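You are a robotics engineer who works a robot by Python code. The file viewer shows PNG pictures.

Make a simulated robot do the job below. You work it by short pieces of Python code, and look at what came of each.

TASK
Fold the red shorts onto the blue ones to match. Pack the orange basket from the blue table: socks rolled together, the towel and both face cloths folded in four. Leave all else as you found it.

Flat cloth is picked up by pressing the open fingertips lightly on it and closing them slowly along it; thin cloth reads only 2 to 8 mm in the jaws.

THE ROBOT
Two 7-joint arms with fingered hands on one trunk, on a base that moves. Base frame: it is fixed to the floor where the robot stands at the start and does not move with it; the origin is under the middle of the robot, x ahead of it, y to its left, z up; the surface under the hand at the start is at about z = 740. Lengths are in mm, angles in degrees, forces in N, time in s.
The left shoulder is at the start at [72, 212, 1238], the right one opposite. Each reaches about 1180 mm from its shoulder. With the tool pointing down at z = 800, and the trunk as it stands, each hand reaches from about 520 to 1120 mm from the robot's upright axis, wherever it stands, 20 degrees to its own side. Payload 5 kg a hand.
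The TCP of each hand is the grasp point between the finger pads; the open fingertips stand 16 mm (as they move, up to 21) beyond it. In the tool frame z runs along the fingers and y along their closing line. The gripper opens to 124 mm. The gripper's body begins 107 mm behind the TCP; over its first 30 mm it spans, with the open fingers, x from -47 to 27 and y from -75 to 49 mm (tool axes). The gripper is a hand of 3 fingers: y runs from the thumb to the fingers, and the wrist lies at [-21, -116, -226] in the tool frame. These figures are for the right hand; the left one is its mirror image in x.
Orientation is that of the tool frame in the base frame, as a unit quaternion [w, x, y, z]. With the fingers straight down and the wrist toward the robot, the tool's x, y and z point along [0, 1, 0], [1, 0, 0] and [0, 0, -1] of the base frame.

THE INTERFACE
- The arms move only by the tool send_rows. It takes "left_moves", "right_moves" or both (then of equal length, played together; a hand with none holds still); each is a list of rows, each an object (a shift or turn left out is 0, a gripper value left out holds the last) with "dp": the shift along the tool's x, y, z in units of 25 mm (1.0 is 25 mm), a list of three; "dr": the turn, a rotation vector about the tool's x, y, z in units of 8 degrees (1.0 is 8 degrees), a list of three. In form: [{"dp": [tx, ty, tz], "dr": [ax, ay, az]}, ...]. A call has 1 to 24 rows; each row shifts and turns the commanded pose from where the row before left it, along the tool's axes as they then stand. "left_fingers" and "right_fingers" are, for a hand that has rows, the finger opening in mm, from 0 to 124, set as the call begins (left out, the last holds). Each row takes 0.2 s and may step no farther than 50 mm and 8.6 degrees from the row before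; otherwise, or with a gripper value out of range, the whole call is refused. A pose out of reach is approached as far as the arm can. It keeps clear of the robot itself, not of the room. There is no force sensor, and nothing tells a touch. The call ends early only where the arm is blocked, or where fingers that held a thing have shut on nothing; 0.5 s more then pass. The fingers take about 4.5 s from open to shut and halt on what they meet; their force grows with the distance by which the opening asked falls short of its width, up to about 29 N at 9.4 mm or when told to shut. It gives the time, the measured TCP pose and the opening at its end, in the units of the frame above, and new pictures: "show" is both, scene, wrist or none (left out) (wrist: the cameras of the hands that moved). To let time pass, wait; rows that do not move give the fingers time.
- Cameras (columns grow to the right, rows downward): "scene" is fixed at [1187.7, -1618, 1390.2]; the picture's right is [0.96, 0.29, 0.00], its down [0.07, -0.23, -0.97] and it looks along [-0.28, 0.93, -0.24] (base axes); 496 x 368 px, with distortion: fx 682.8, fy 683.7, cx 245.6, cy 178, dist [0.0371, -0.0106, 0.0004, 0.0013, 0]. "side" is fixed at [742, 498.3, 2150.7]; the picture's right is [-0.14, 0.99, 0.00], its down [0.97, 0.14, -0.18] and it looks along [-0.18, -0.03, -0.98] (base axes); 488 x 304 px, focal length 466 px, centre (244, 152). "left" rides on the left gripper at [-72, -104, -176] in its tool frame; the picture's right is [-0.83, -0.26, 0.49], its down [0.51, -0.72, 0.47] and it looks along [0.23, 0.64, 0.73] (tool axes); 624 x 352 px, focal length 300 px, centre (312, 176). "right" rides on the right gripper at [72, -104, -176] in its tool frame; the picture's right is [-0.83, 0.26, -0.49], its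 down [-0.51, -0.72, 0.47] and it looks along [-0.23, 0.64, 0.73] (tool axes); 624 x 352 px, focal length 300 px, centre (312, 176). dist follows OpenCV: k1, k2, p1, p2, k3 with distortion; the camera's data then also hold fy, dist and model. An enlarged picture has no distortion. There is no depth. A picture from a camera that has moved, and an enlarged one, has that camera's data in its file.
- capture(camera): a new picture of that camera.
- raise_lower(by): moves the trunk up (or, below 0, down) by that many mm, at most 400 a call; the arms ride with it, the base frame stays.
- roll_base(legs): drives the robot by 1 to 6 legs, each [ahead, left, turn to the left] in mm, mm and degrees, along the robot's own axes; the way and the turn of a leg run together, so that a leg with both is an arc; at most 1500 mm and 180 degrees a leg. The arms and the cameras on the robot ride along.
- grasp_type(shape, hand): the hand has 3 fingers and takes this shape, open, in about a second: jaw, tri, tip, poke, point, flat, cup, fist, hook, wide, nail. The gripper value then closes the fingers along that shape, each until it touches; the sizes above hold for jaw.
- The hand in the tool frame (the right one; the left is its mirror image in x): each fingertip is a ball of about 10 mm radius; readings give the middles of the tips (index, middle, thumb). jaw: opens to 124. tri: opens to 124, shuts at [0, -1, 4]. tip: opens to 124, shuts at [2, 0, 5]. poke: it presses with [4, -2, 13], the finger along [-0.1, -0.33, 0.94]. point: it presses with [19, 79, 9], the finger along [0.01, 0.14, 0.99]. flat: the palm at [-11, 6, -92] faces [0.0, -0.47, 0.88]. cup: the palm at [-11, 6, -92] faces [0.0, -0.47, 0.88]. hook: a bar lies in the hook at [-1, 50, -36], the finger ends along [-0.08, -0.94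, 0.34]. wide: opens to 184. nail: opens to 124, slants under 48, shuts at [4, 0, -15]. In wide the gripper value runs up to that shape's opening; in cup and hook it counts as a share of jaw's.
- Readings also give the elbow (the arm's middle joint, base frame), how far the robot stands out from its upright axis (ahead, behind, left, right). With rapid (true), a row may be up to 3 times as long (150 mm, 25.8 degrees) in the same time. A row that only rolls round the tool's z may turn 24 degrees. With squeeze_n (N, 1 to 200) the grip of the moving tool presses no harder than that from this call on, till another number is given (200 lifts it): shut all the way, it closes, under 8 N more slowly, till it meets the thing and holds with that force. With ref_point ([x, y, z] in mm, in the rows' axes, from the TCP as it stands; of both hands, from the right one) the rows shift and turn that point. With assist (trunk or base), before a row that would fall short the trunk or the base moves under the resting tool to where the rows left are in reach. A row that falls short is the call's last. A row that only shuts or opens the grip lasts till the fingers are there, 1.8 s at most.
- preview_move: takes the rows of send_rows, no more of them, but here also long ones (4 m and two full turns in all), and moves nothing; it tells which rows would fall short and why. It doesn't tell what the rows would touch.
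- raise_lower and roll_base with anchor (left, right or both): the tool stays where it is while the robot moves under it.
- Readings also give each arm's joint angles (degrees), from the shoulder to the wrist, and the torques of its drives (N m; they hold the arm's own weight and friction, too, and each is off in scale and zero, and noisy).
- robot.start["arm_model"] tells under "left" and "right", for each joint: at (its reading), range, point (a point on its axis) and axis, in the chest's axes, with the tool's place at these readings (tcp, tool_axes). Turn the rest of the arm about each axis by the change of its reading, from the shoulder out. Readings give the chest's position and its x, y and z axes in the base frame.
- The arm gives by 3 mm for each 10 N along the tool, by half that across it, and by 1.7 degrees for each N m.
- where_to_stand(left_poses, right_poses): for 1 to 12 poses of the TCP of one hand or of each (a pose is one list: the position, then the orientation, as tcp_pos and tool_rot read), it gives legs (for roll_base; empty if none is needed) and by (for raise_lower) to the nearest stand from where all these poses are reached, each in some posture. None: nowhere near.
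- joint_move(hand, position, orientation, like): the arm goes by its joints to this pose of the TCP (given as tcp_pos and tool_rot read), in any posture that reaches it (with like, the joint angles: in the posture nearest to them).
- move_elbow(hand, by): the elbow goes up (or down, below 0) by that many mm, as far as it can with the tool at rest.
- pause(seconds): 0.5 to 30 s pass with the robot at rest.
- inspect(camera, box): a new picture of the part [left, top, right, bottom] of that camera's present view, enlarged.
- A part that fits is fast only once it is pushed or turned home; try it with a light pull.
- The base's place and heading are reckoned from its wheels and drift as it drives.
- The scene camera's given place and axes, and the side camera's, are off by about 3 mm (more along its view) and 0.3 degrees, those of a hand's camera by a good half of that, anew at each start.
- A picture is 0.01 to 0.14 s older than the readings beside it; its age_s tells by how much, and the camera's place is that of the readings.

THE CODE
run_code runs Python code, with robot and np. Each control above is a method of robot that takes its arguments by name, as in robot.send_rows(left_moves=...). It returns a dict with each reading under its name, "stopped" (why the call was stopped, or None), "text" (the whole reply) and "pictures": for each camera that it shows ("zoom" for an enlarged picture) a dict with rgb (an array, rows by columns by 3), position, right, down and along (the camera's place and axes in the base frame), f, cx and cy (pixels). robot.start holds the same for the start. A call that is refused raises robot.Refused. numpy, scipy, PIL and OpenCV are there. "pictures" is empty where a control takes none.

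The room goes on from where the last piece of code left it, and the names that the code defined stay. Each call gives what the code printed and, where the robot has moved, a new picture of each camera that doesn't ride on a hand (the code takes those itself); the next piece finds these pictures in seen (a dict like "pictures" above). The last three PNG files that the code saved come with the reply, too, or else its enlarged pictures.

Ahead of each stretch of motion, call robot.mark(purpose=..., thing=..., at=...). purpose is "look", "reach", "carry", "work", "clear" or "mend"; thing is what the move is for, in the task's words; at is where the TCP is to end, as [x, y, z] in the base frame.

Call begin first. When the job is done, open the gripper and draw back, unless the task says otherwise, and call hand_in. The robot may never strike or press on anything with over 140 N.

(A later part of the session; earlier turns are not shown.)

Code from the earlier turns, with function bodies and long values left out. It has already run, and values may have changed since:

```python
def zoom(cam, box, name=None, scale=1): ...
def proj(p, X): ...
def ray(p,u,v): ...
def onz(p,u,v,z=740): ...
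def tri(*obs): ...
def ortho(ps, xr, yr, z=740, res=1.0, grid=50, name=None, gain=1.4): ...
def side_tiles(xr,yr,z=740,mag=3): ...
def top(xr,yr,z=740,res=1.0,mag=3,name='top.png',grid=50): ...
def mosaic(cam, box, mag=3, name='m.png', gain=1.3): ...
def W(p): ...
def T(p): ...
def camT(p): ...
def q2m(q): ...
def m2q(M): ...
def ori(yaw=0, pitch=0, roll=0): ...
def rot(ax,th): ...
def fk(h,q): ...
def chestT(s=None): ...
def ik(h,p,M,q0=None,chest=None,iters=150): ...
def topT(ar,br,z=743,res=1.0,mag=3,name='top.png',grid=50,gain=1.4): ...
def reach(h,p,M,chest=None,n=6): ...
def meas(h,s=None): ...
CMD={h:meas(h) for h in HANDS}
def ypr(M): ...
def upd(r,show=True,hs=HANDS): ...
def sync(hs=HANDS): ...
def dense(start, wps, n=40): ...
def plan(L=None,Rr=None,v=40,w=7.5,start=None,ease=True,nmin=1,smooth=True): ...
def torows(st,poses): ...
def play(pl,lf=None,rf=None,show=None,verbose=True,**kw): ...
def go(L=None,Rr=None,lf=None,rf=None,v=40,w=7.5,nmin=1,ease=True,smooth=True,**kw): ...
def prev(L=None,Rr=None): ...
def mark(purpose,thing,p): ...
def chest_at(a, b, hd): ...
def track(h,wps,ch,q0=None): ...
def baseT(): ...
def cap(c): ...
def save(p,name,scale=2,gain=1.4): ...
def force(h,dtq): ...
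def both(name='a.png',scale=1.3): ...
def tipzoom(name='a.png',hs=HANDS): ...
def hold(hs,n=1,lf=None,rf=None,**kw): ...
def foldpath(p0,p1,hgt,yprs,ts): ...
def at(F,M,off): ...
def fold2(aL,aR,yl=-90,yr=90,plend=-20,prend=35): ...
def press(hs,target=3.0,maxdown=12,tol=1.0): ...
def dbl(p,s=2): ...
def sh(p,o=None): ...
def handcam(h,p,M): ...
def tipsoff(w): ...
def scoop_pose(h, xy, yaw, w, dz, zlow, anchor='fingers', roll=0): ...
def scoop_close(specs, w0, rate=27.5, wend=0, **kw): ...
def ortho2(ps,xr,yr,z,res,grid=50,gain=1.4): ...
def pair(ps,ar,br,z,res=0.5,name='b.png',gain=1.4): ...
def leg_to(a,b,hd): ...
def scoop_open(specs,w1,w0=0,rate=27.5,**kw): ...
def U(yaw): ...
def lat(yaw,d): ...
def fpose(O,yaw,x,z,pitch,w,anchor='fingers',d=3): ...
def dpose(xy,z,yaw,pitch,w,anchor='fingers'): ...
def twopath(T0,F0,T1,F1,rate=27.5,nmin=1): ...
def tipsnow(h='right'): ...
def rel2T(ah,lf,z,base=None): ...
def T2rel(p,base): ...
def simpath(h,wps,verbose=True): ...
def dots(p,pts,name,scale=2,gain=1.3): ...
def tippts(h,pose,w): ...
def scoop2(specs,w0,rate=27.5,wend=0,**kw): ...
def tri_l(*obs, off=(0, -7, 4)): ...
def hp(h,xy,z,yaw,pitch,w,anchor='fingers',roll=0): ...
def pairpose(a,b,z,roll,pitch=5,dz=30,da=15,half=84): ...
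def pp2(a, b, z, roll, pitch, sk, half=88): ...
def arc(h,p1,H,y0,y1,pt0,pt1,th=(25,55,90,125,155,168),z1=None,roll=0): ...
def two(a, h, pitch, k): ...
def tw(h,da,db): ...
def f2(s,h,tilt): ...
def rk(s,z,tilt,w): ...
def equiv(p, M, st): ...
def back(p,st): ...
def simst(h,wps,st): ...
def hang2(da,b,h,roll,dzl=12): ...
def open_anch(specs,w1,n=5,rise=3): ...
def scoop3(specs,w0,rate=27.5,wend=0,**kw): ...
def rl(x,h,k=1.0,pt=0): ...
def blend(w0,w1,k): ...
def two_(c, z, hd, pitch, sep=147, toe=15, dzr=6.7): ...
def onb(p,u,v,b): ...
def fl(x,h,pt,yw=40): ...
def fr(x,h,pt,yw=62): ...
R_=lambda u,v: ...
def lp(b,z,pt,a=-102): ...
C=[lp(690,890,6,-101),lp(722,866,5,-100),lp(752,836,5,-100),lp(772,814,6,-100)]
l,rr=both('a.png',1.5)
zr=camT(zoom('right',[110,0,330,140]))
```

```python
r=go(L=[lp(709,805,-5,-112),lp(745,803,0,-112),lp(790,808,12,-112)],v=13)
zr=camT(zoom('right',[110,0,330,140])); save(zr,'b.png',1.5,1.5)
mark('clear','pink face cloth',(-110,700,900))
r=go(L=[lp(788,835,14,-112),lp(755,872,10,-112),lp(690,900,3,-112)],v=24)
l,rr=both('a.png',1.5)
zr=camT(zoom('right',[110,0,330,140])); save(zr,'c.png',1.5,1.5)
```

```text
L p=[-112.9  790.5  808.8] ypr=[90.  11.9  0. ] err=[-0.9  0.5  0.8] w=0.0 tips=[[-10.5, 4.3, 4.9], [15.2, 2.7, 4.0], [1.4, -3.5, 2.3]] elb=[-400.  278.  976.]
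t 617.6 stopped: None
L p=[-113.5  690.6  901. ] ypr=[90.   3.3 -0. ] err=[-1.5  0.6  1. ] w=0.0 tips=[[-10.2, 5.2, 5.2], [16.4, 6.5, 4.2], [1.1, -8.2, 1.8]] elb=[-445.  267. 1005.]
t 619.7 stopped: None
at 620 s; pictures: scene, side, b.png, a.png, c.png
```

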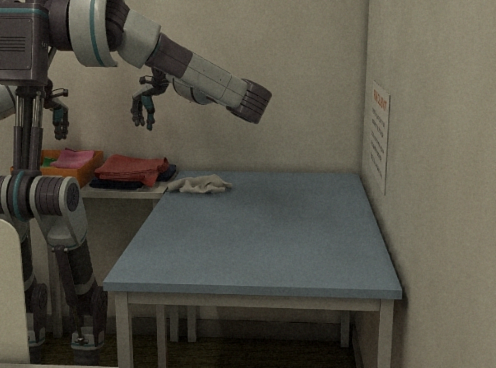

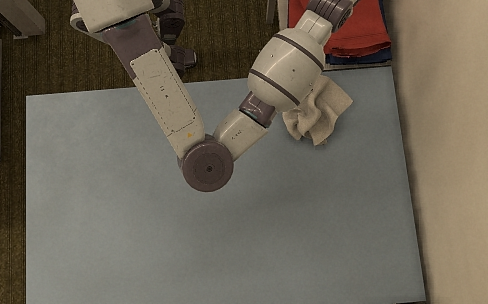

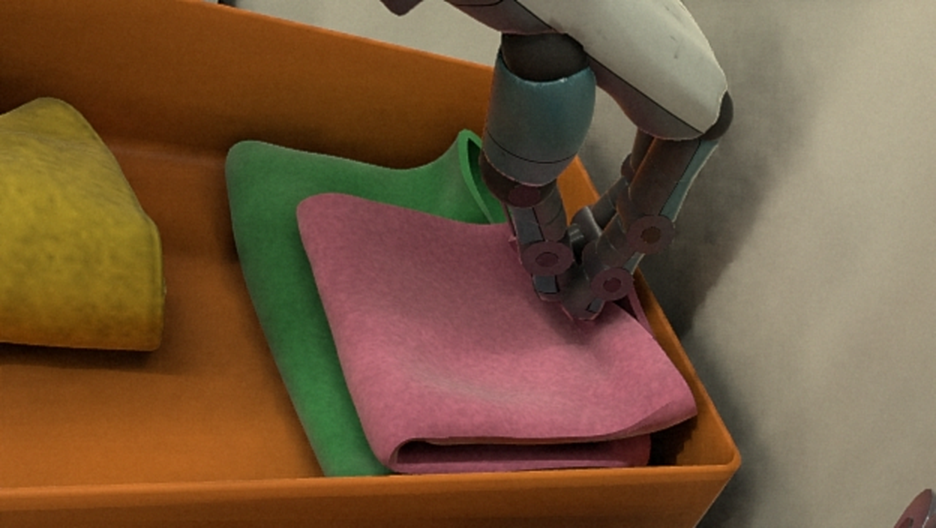

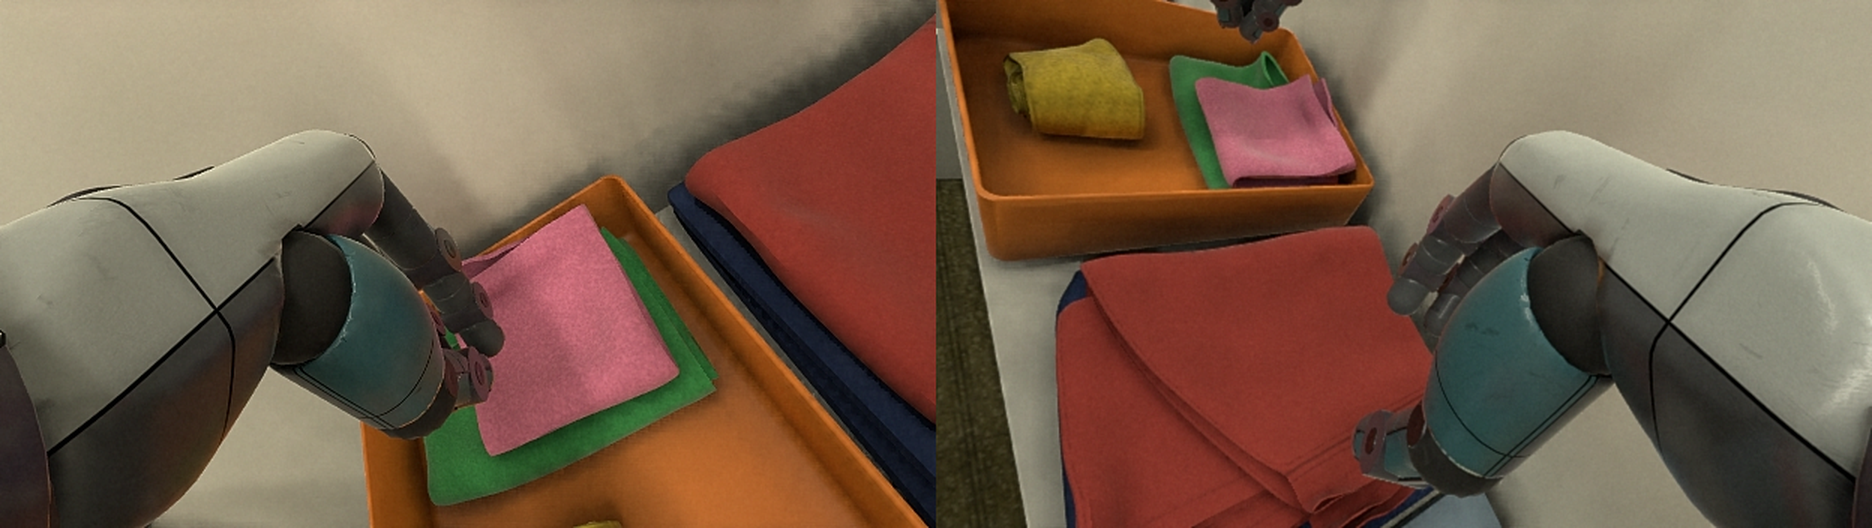

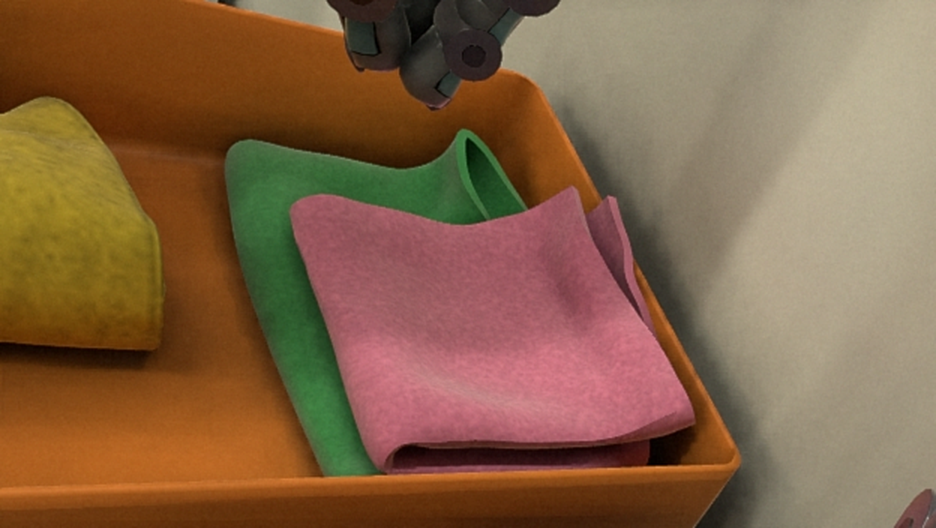

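```python
L_=lambda u,v:(l,u/1.5,v/1.5)
for nm,a_,b_ in (('rimFR',(611,178),(1372,184)),('pink far right',(585,206),(1356,166)),('pink nose left',(492,455),(1197,80)),('pink nose right',(680,374),(1226,180)),('towel nose left',(436,505),(1172,59))):
    print(nm,tri(L_(*a_),R_(*b_)))
zs=camT(zoom('right',[30,10,170,110])); save(zs,'a.png',2,1.5)
ms=camT(mosaic('scene',[10,135,120,195],6,None,1.5)); save(ms,'c.png',2,1.7)
```

```text
rimFR (array([  0.8, 820. , 821.3]), [0.16292611462140488, 0.16292611462132325])
pink far right (array([-25.4, 810.7, 820.7]), [0.6268063875331724, 0.6268063875330754])
pink nose left (array([-157.3,  681.5,  801.8]), [1.833015005848673, 1.8330150058485144])
pink nose right (array([-32.8, 679.4, 789. ]), [3.476304064876719, 3.4763040648766657])
towel nose left (array([-220. ,  677. ,  775.4]), [2.452726211943634, 2.452726211943887])
at 620 s; pictures: a.png, c.png
```

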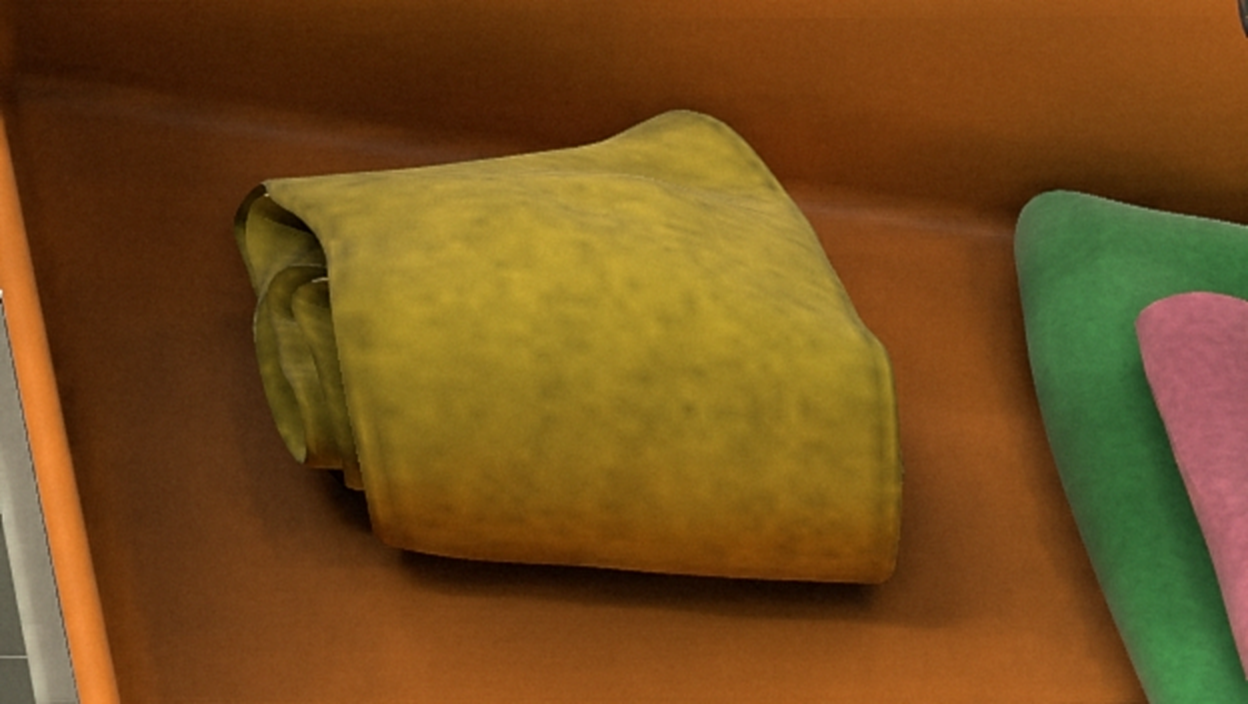

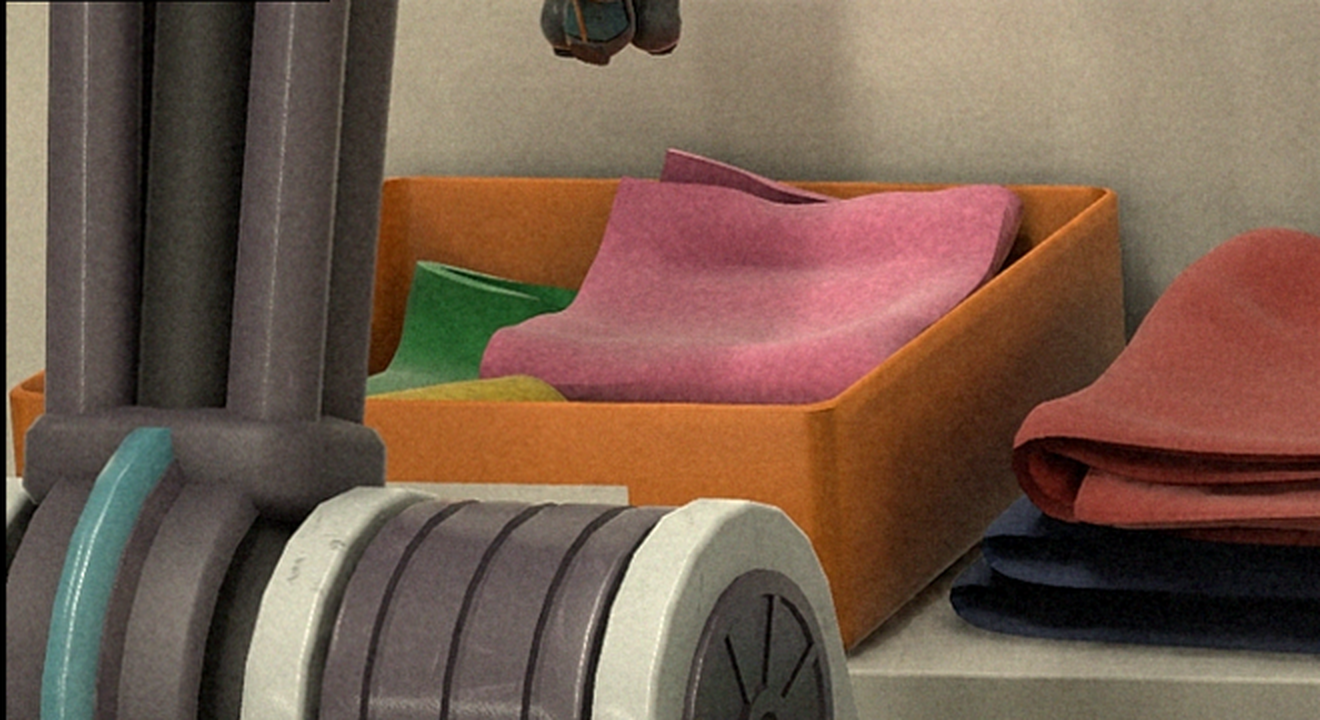

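```python
mark('work','pink face cloth',(-92,735,797))
r=go(L=[lp(745,850,2,-94),lp(757,815,0,-92),lp(757,797,0,-92)],v=18)
e=meas('left')[0][2]-CMD['left'][0][2]
z_=797
if e<1.5:
    z_=792; r=go(L=[lp(757,z_,0,-92)],v=8)
zr=camT(zoom('right',[110,0,330,140])); save(zr,'b.png',1.5,1.5)
r=go(L=[lp(735,z_,0,-92)],v=8)
zr=camT(zoom('right',[110,0,330,140])); save(zr,'c.png',1.5,1.5)
l,rr=both('a.png',1.5)
```

```text
L p=[-92.4 757.6 797.2] ypr=[89.9  0.1 -0.2] err=[-0.4  0.6  0.2] w=0.0 tips=[[-11.1, 3.6, 4.4], [17.4, 4.2, 4.2], [2.0, -4.7, -0.1]] elb=[-390.  297.  979.]
t 622.1 stopped: None
L p=[-93.  757.7 792.8] ypr=[89.9  0.2 -0.1] err=[-1.   0.7  0.8] w=0.0 tips=[[-7.7, 5.3, 4.8], [15.6, 5.7, 5.4], [3.1, -1.2, 0.4]] elb=[-390.  295.  978.]
t 623.1 stopped: None
L p=[-93.3 735.8 792.4] ypr=[89.9  0.2 -0.1] err=[-1.3  0.8  0.4] w=0.0 tips=[[-7.7, 5.3, 4.8], [15.6, 5.7, 5.4], [3.1, -1.2, 0.4]] elb=[-398.  281.  975.]
t 624.3 stopped: None
at 627 s; pictures: scene, side, b.png, c.png, a.png
```

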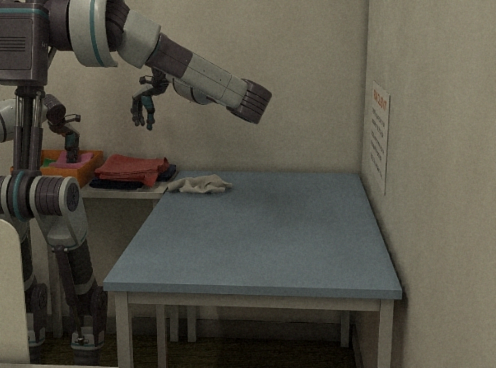

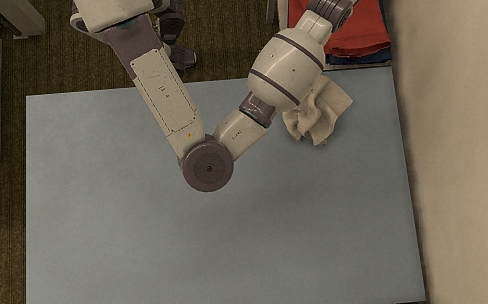

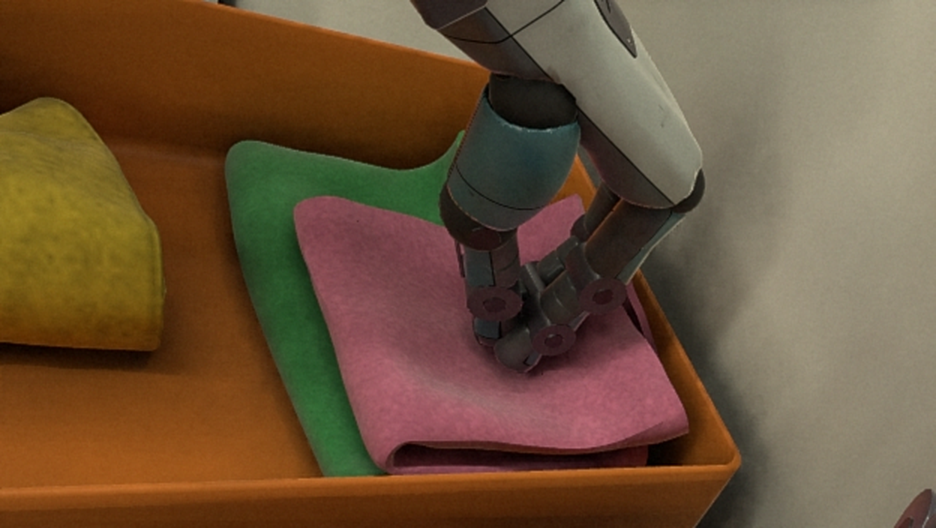

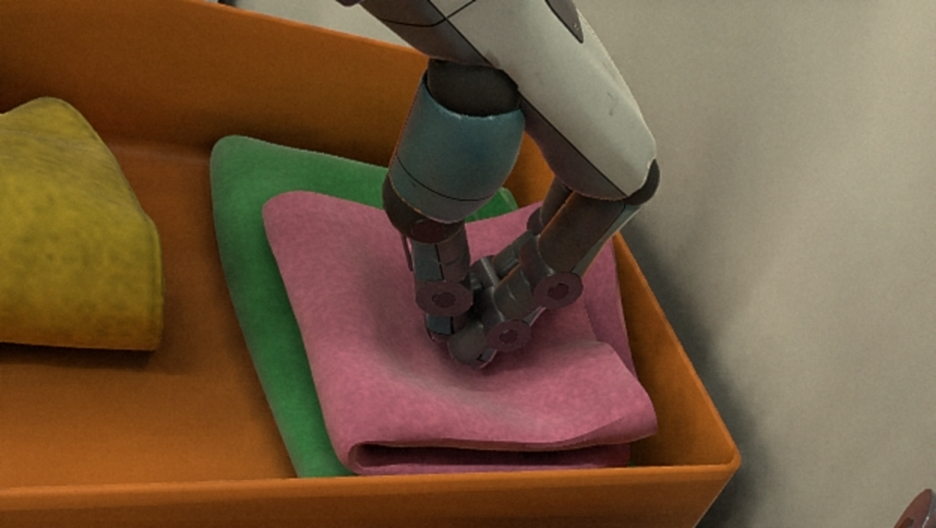

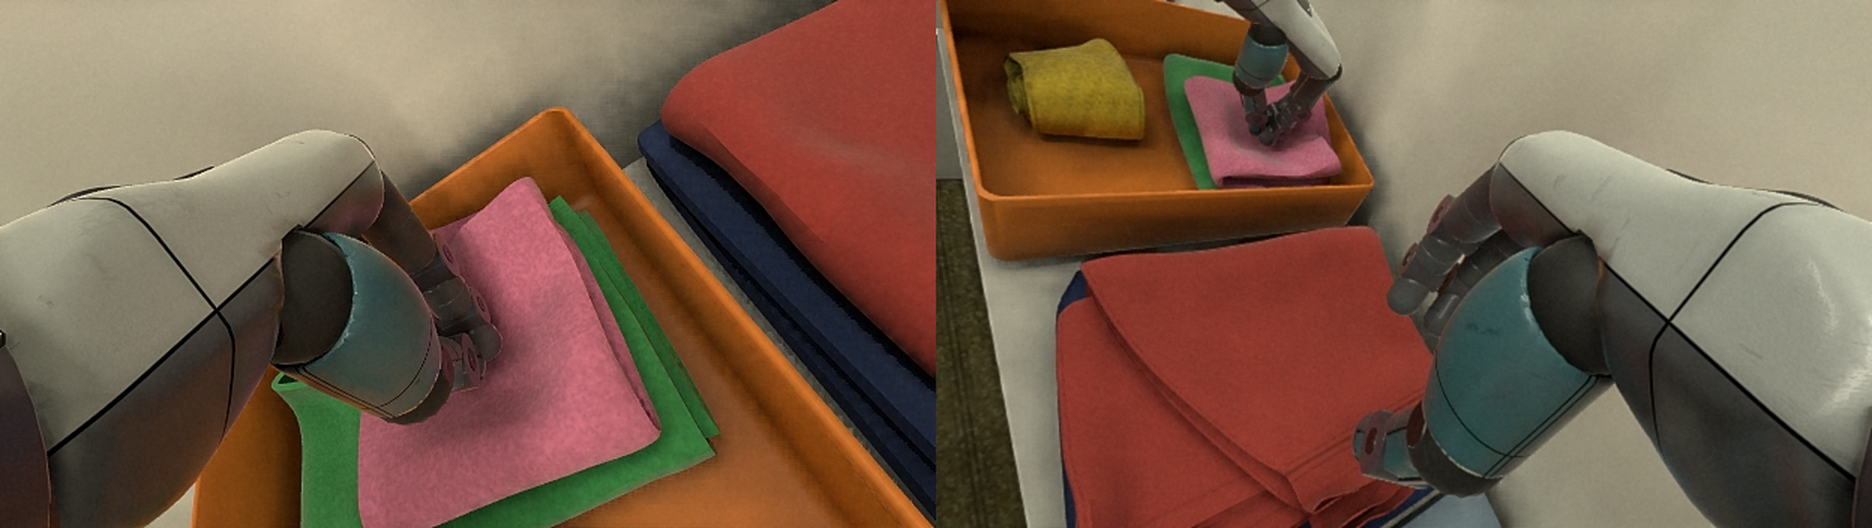

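```python
mark('clear','pink face cloth',(-120,610,950))
Lw=[lp(733,835,0,-92),((-105,670,900),ori(88,3)),((-120,610,950),ori(85,3))]
r=go(L=Lw,lf=48,v=30)
l,rr=both('a.png',1.5)
zr=camT(zoom('right',[30,0,330,150])); save(zr,'b.png',2,1.5)
ms=camT(mosaic('scene',[10,135,120,195],6,None,1.5)); save(ms,'c.png',2,1.7)
```

```text
L p=[-120.6  610.6  950.6] ypr=[85.3  3.  -0.1] err=[-0.6  0.6  0.6] w=46.8 tips=[[-8.6, 33.2, 5.1], [16.2, 33.5, 5.4], [-0.1, -35.1, 3.5]] elb=[-491.  234. 1034.]
t 629.8 stopped: None
at 630 s; pictures: scene, side, a.png, b.png, c.png
```

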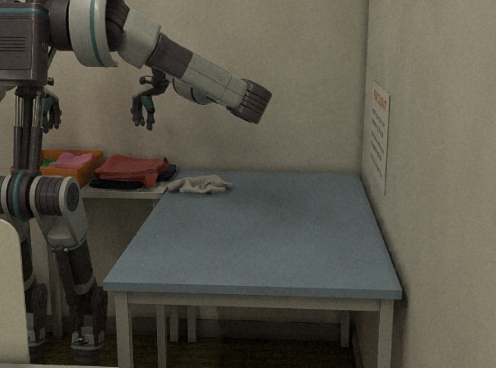

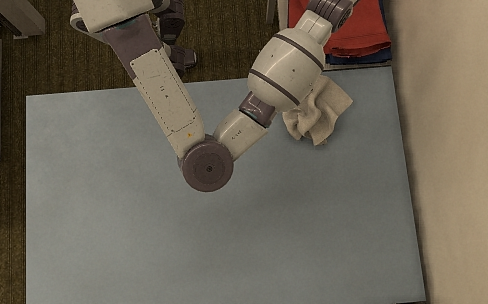

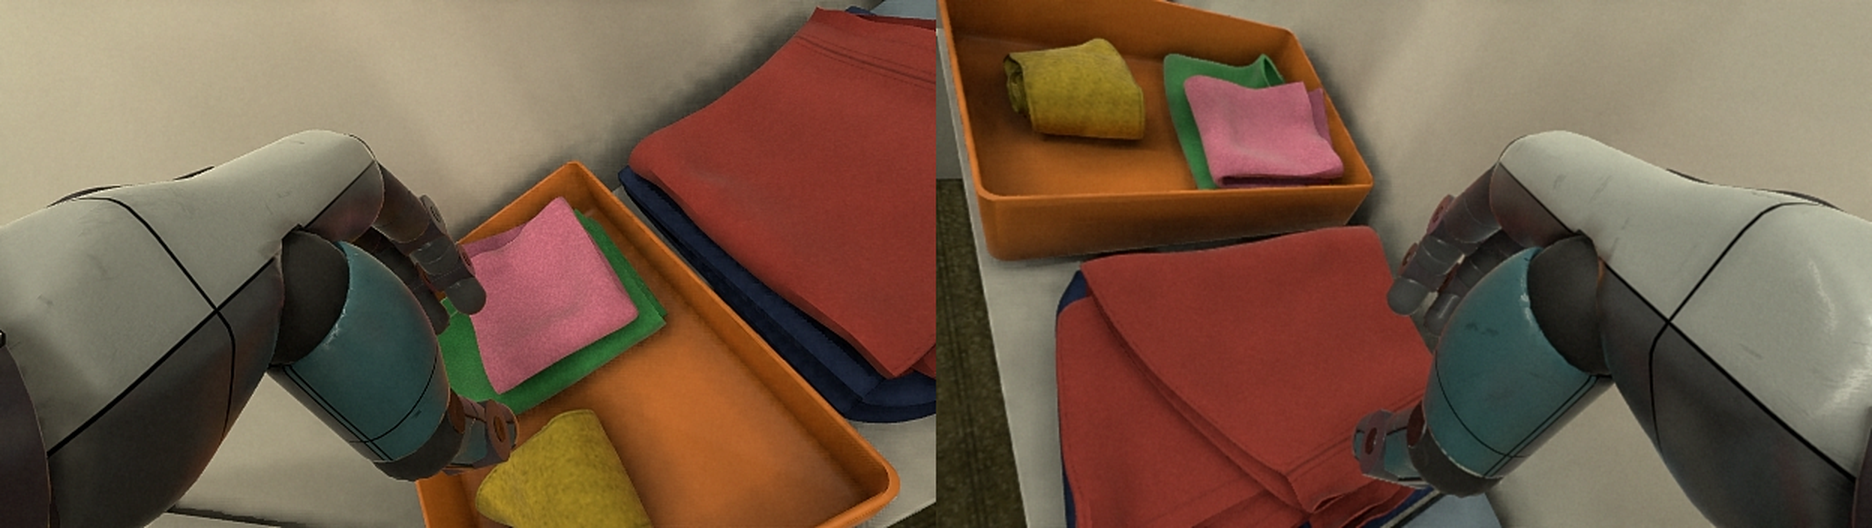

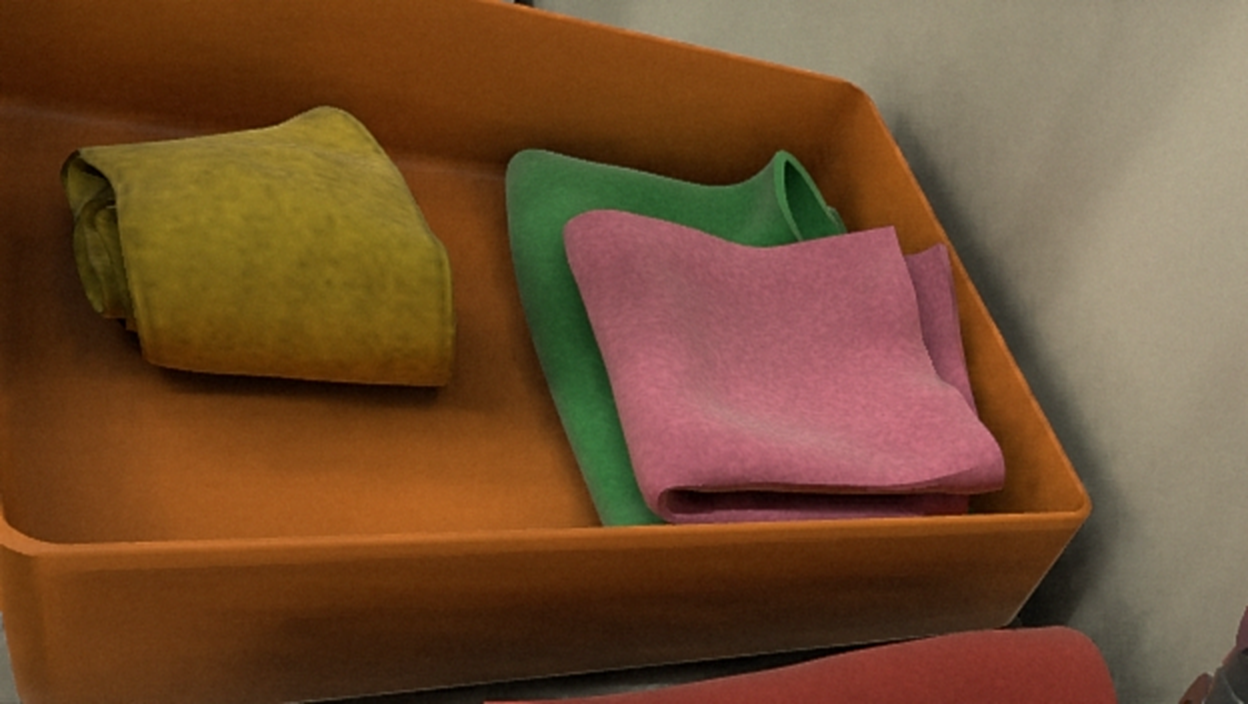

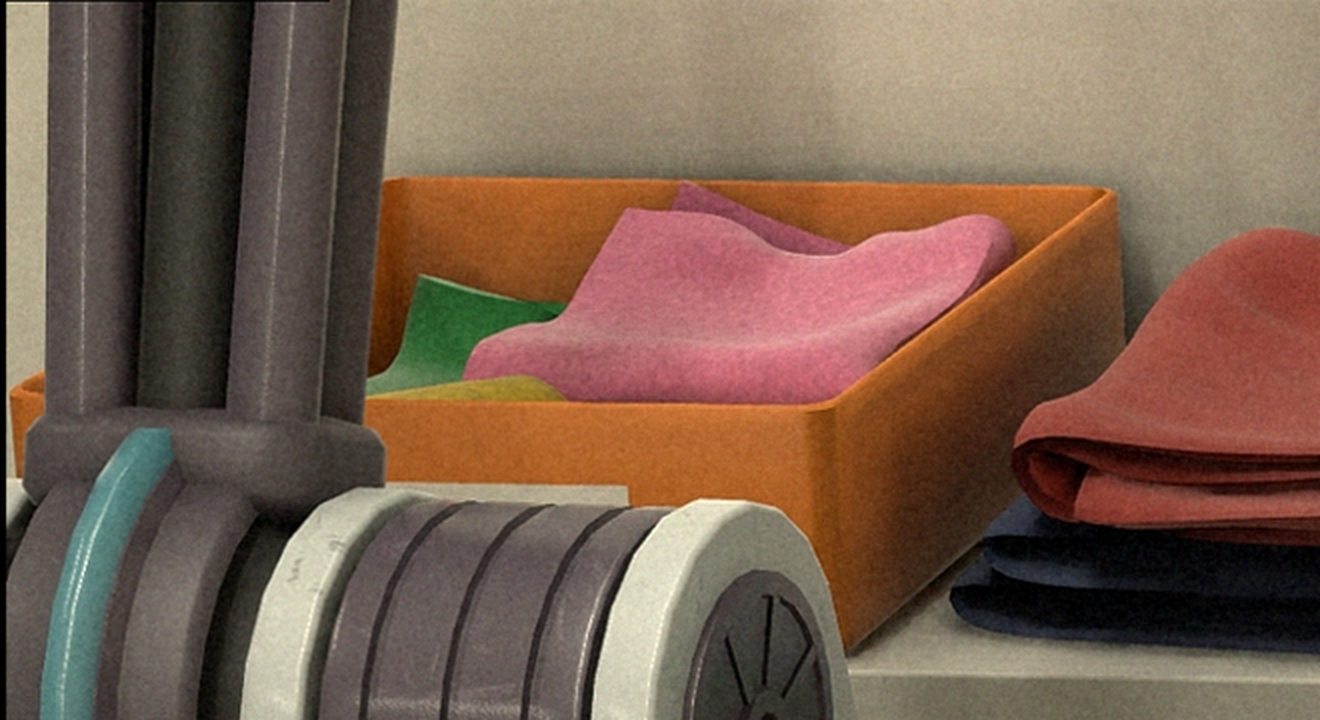

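```python
pair([l,l],[-270,30],[490,700],[743,775],0.33,'b.png')
print('NR rim',tri(L_(897,482),R_(987,197)), onz(*L_(897,482),817))
print('sock far right',tri(L_(594,412),R_(1144,100)),'sock bulge',tri(L_(476,497),R_(1100,40)))
```

```text
NR rim (array([  9.1, 505.9, 821.7]), [4.094803052097934, 4.094803052098166]) [ 10.  510.3 817. ]
sock far right (array([-99.2, 613.2, 817.3]), [2.3927554855581783, 2.392755485558279]) sock bulge (array([-211.1,  606.9,  791.6]), [3.8358085439048435, 3.835808543905129])
at 630 s; pictures: b.png
```

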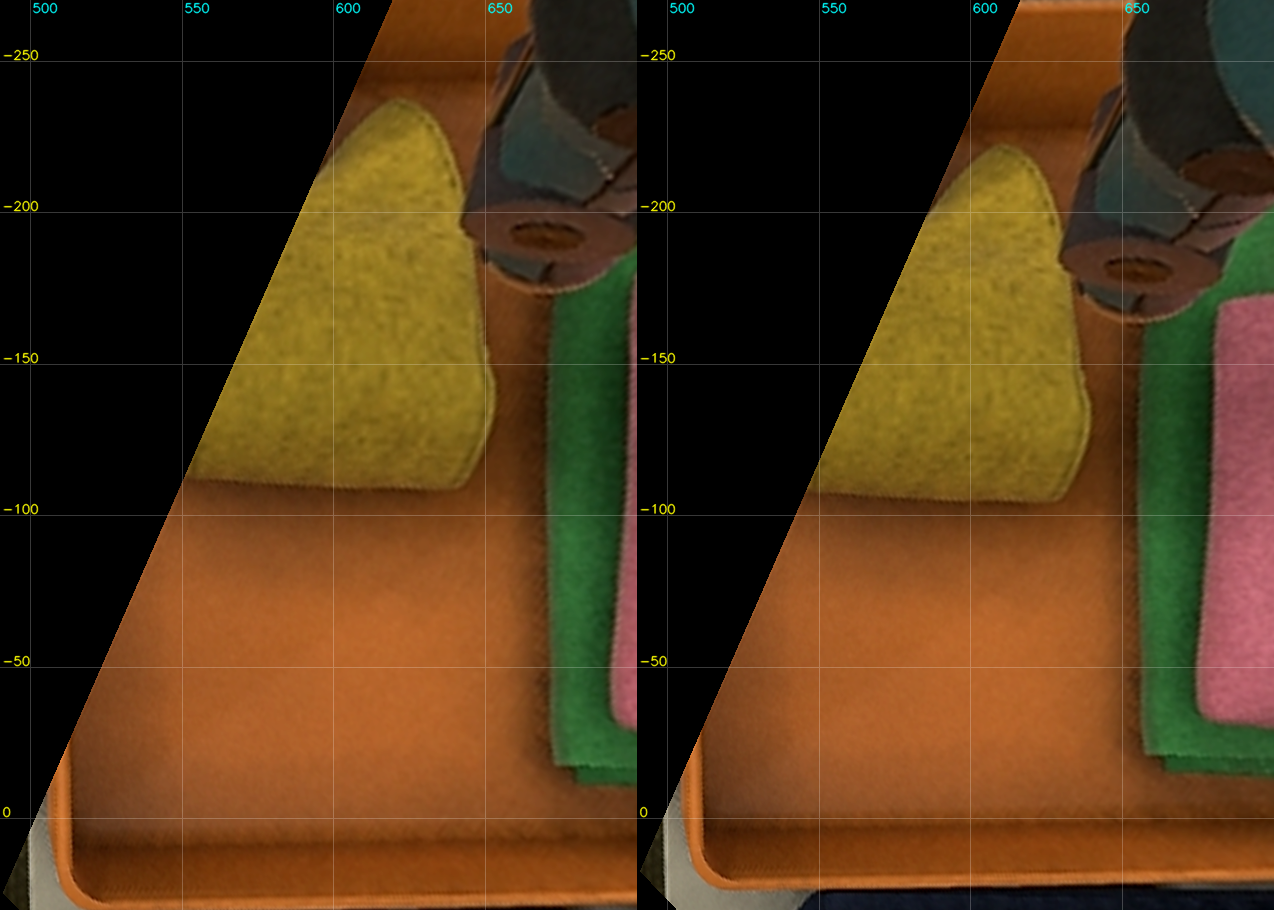

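```python
M=ori(77,0)
Lw=[((-78,590,850),M),((-72,583,790),M),((-74,583,766),M)]
r=prev(Lw+[((-119,583,766),M)])
if 'short' not in r['text']:
    mark('work','socks',(-119,583,766))
    r=go(L=Lw,lf=36,v=28)
    zr=camT(zoom('right',[0,0,240,150])); save(zr,'b.png',1.5,1.5)
    r=go(L=[((-119,583,766),M)],v=9)
    zr=camT(zoom('right',[0,0,240,150])); save(zr,'c.png',1.5,1.5)
    l,rr=both('a.png',1.5)
```

```text
every row is in reach
left fingertips at the last pose, as now bent (base frame): [[-239.0, 575.0, 762.0], [-264.0, 576.0, 762.0], [-248.0, 507.0, 763.0]]
L p=[-75.1 583.2 766.4] ypr=[76.8 -0.1 -0. ] err=[-1.1  0.2  0.4] w=35.6 tips=[[-8.7, 27.6, 5.9], [16.0, 28.0, 4.7], [0.5, -28.4, 4.0]] elb=[-459.  188.  985.]
t 632.1 stopped: None
L p=[-119.8  583.3  766.6] ypr=[76.8 -0.1 -0. ] err=[-0.8  0.3  0.6] w=35.6 tips=[[-8.7, 27.6, 5.9], [16.0, 28.0, 4.7], [0.5, -28.4, 4.0]] elb=[-490.  172. 1011.]
t 633.7 stopped: None
at 634 s; pictures: scene, side, b.png, c.png, a.png
```

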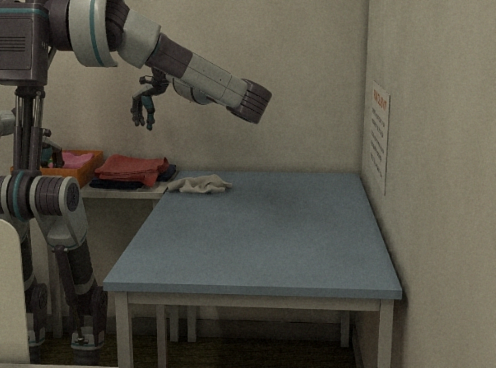

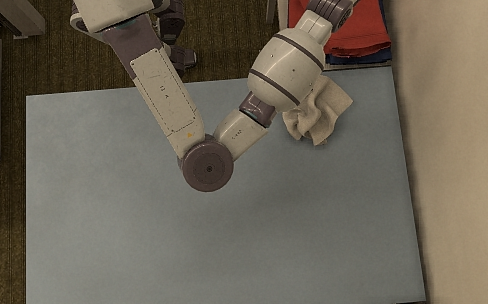

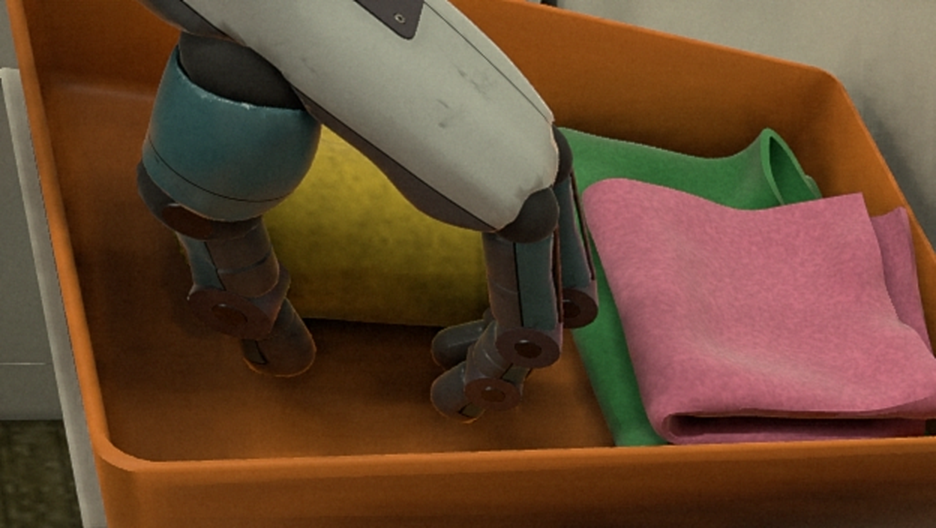

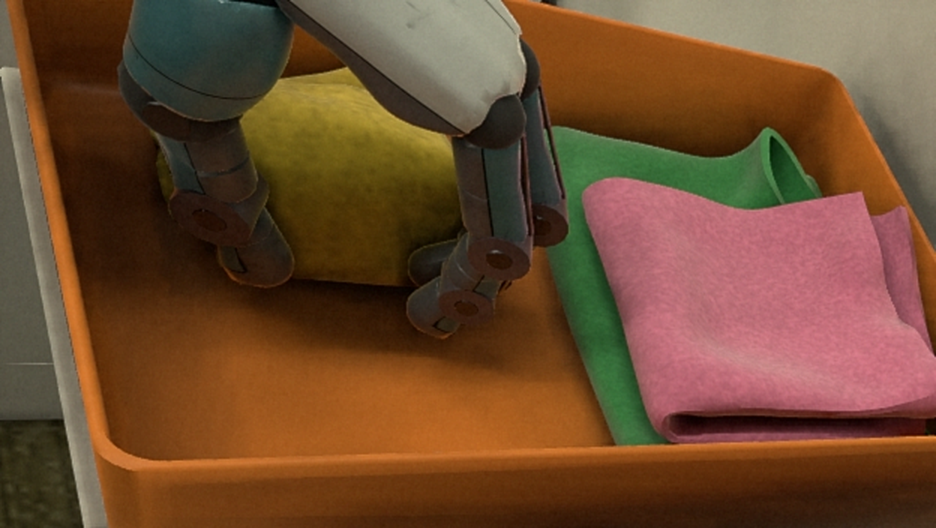

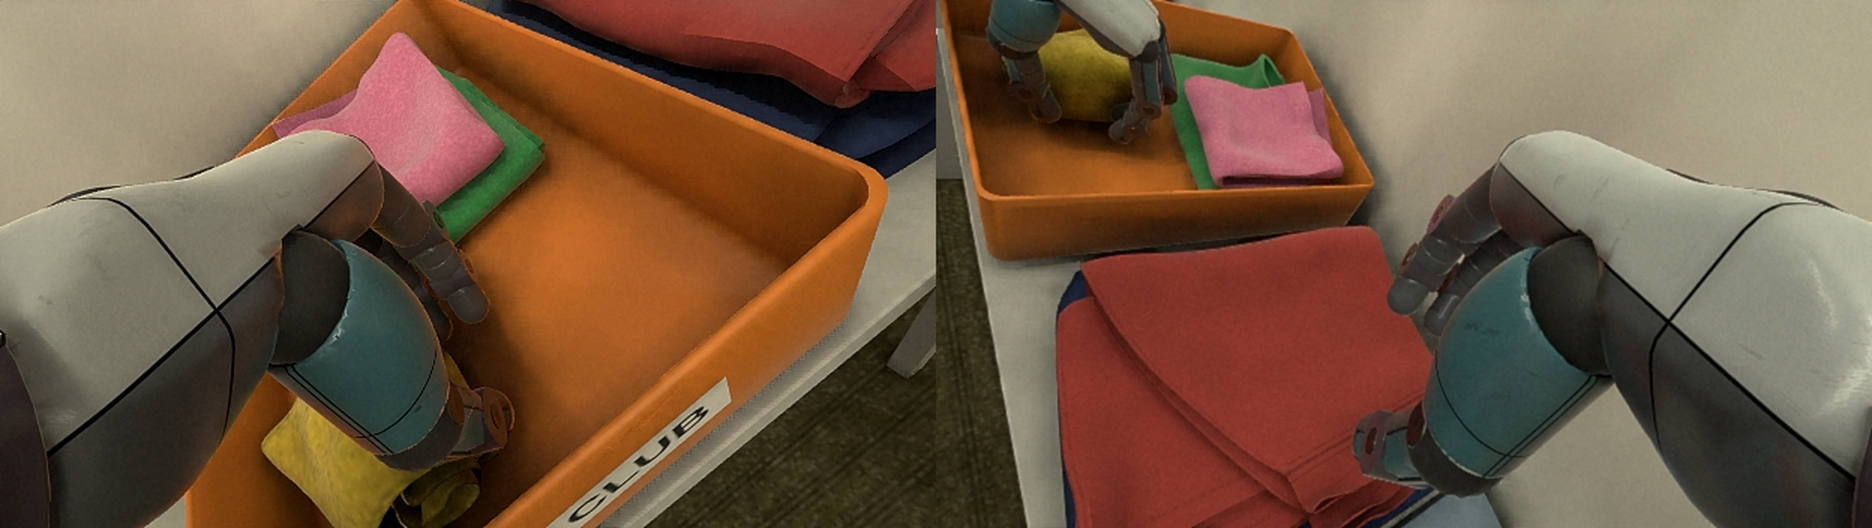

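```python
r=go(L=[((-125,583,766),M)],v=6,verbose=False)
mark('clear','socks',(-120,610,950))
r=go(L=[((-108,583,785),M),((-105,590,860),ori(80,0)),((-120,610,950),ori(85,3))],lf=48,v=30)
l,rr=both('a.png',1.5)
zr=camT(zoom('right',[10,0,310,150])); save(zr,'c.png',2,1.5)
pair([l],[-270,30],[490,700],[770],0.33,'b.png')
```

```text
L p=[-121.   610.9  951.1] ypr=[85.   3.   0.1] err=[-1.   0.9  1.1] w=45.3 tips=[[-9.3, 33.0, 5.0], [16.6, 34.0, 5.0], [-0.1, -35.2, 4.0]] elb=[-494.  235. 1037.]
t 636.8 stopped: None
at 637 s; pictures: scene, side, a.png, c.png, b.png
```

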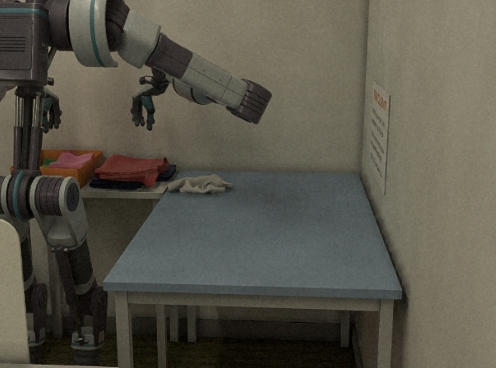

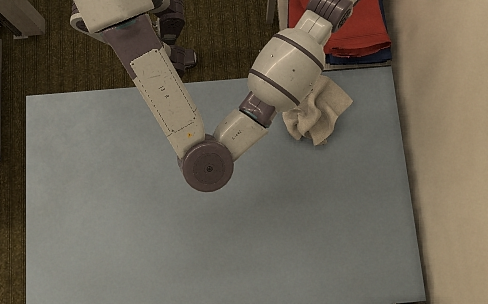

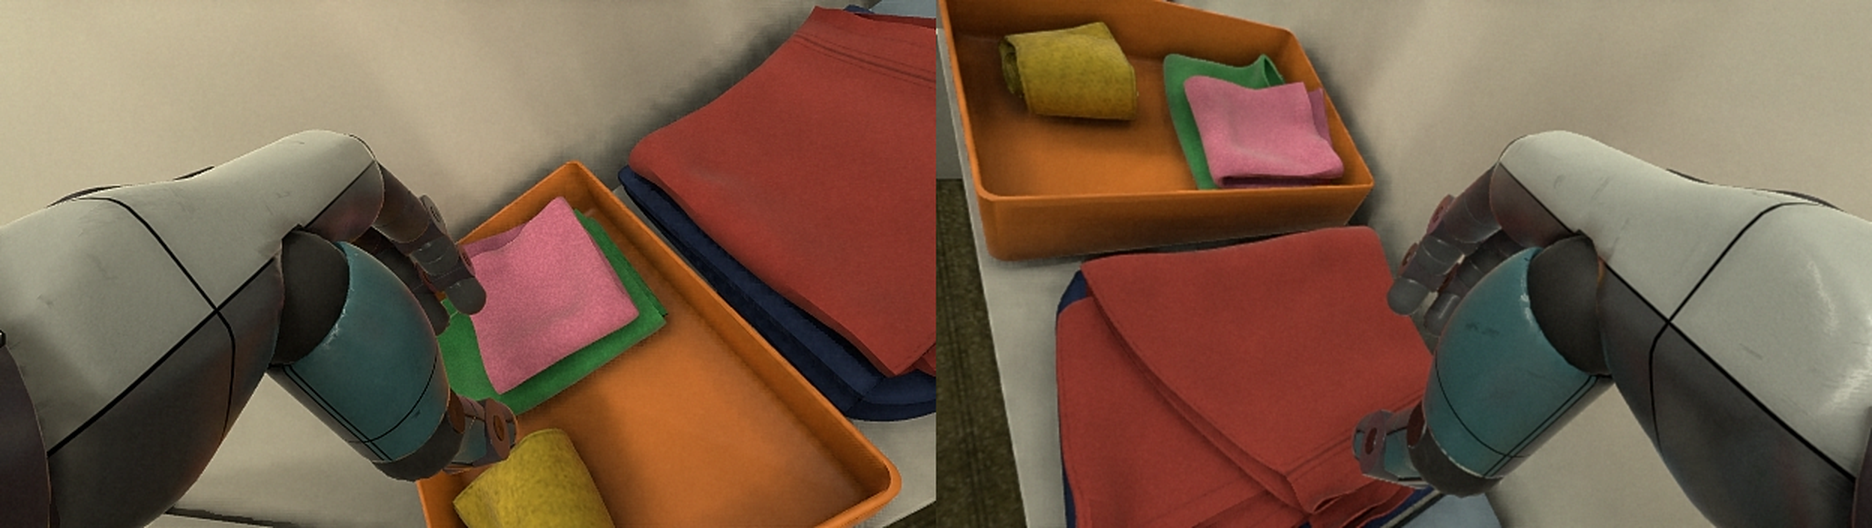

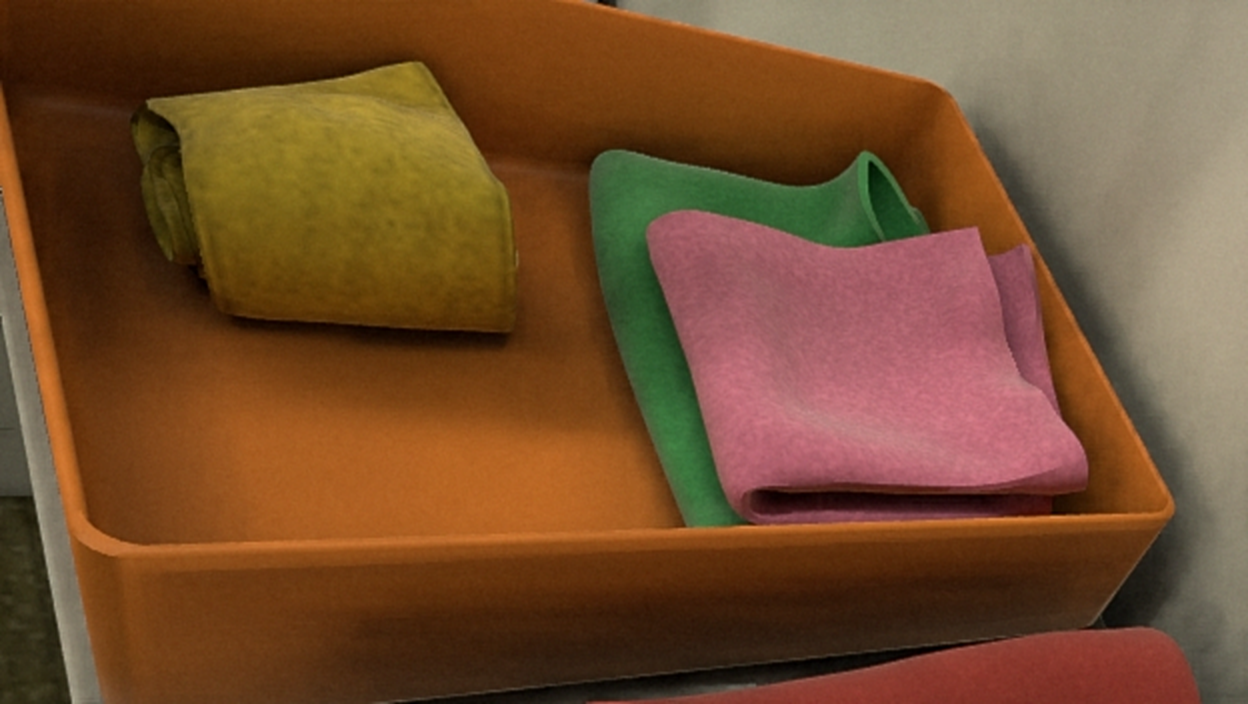

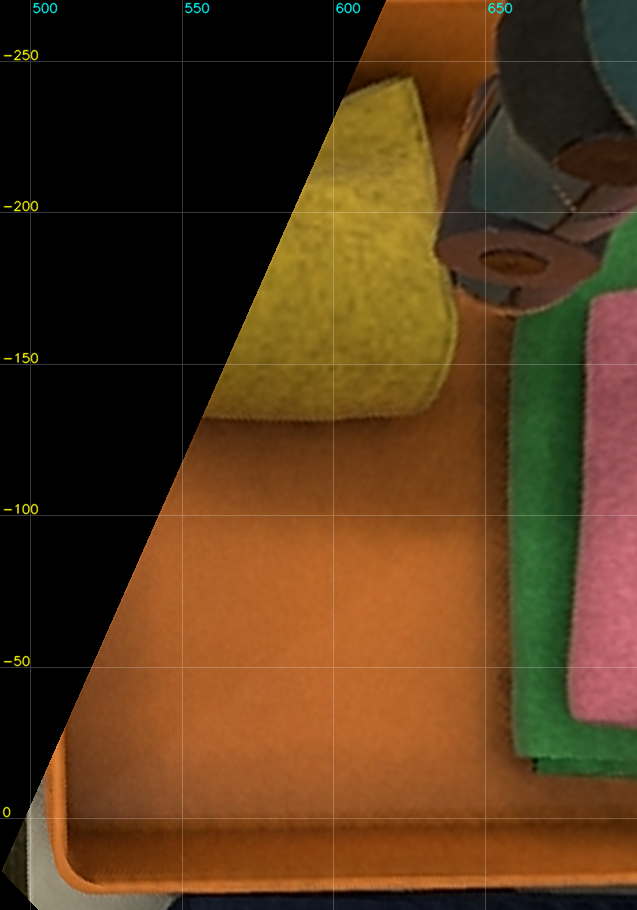

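```python
mark('reach','beige face cloth',(450,660,755))
r=robot.roll_base(legs=[leg_to(60,80,38)]); upd(r); sync(); print(baseT())
l,rr=both('a.png',1.5)
ps,raw=topT((330,620),(450,720),z=750,res=0.28,mag=6,name='c.png',grid=25,gain=1.5)
```

```text
L p=[381.3 576.6 950.3] ypr=[33.7  2.9  0.1] err=[501.3 -33.4   0.3] w=45.3 tips=[[-9.3, 33.0, 5.0], [16.6, 34.0, 5.0], [-0.1, -35.2, 4.0]] elb=[-145.  632. 1037.]
R p=[620.3 325.8 965.7] ypr=[83.7  4.9  0.1] err=[ 395.3 -314.2    0.7] w=50.8 tips=[[7.5, 36.1, 5.1], [-15.9, 35.3, 4.5], [0.0, -36.5, 3.4]] elb=[ 592. -246. 1104.]
t 639.6 stopped: None
[59.4 79.  37.8]
at 640 s; pictures: scene, side, a.png, c.png
```

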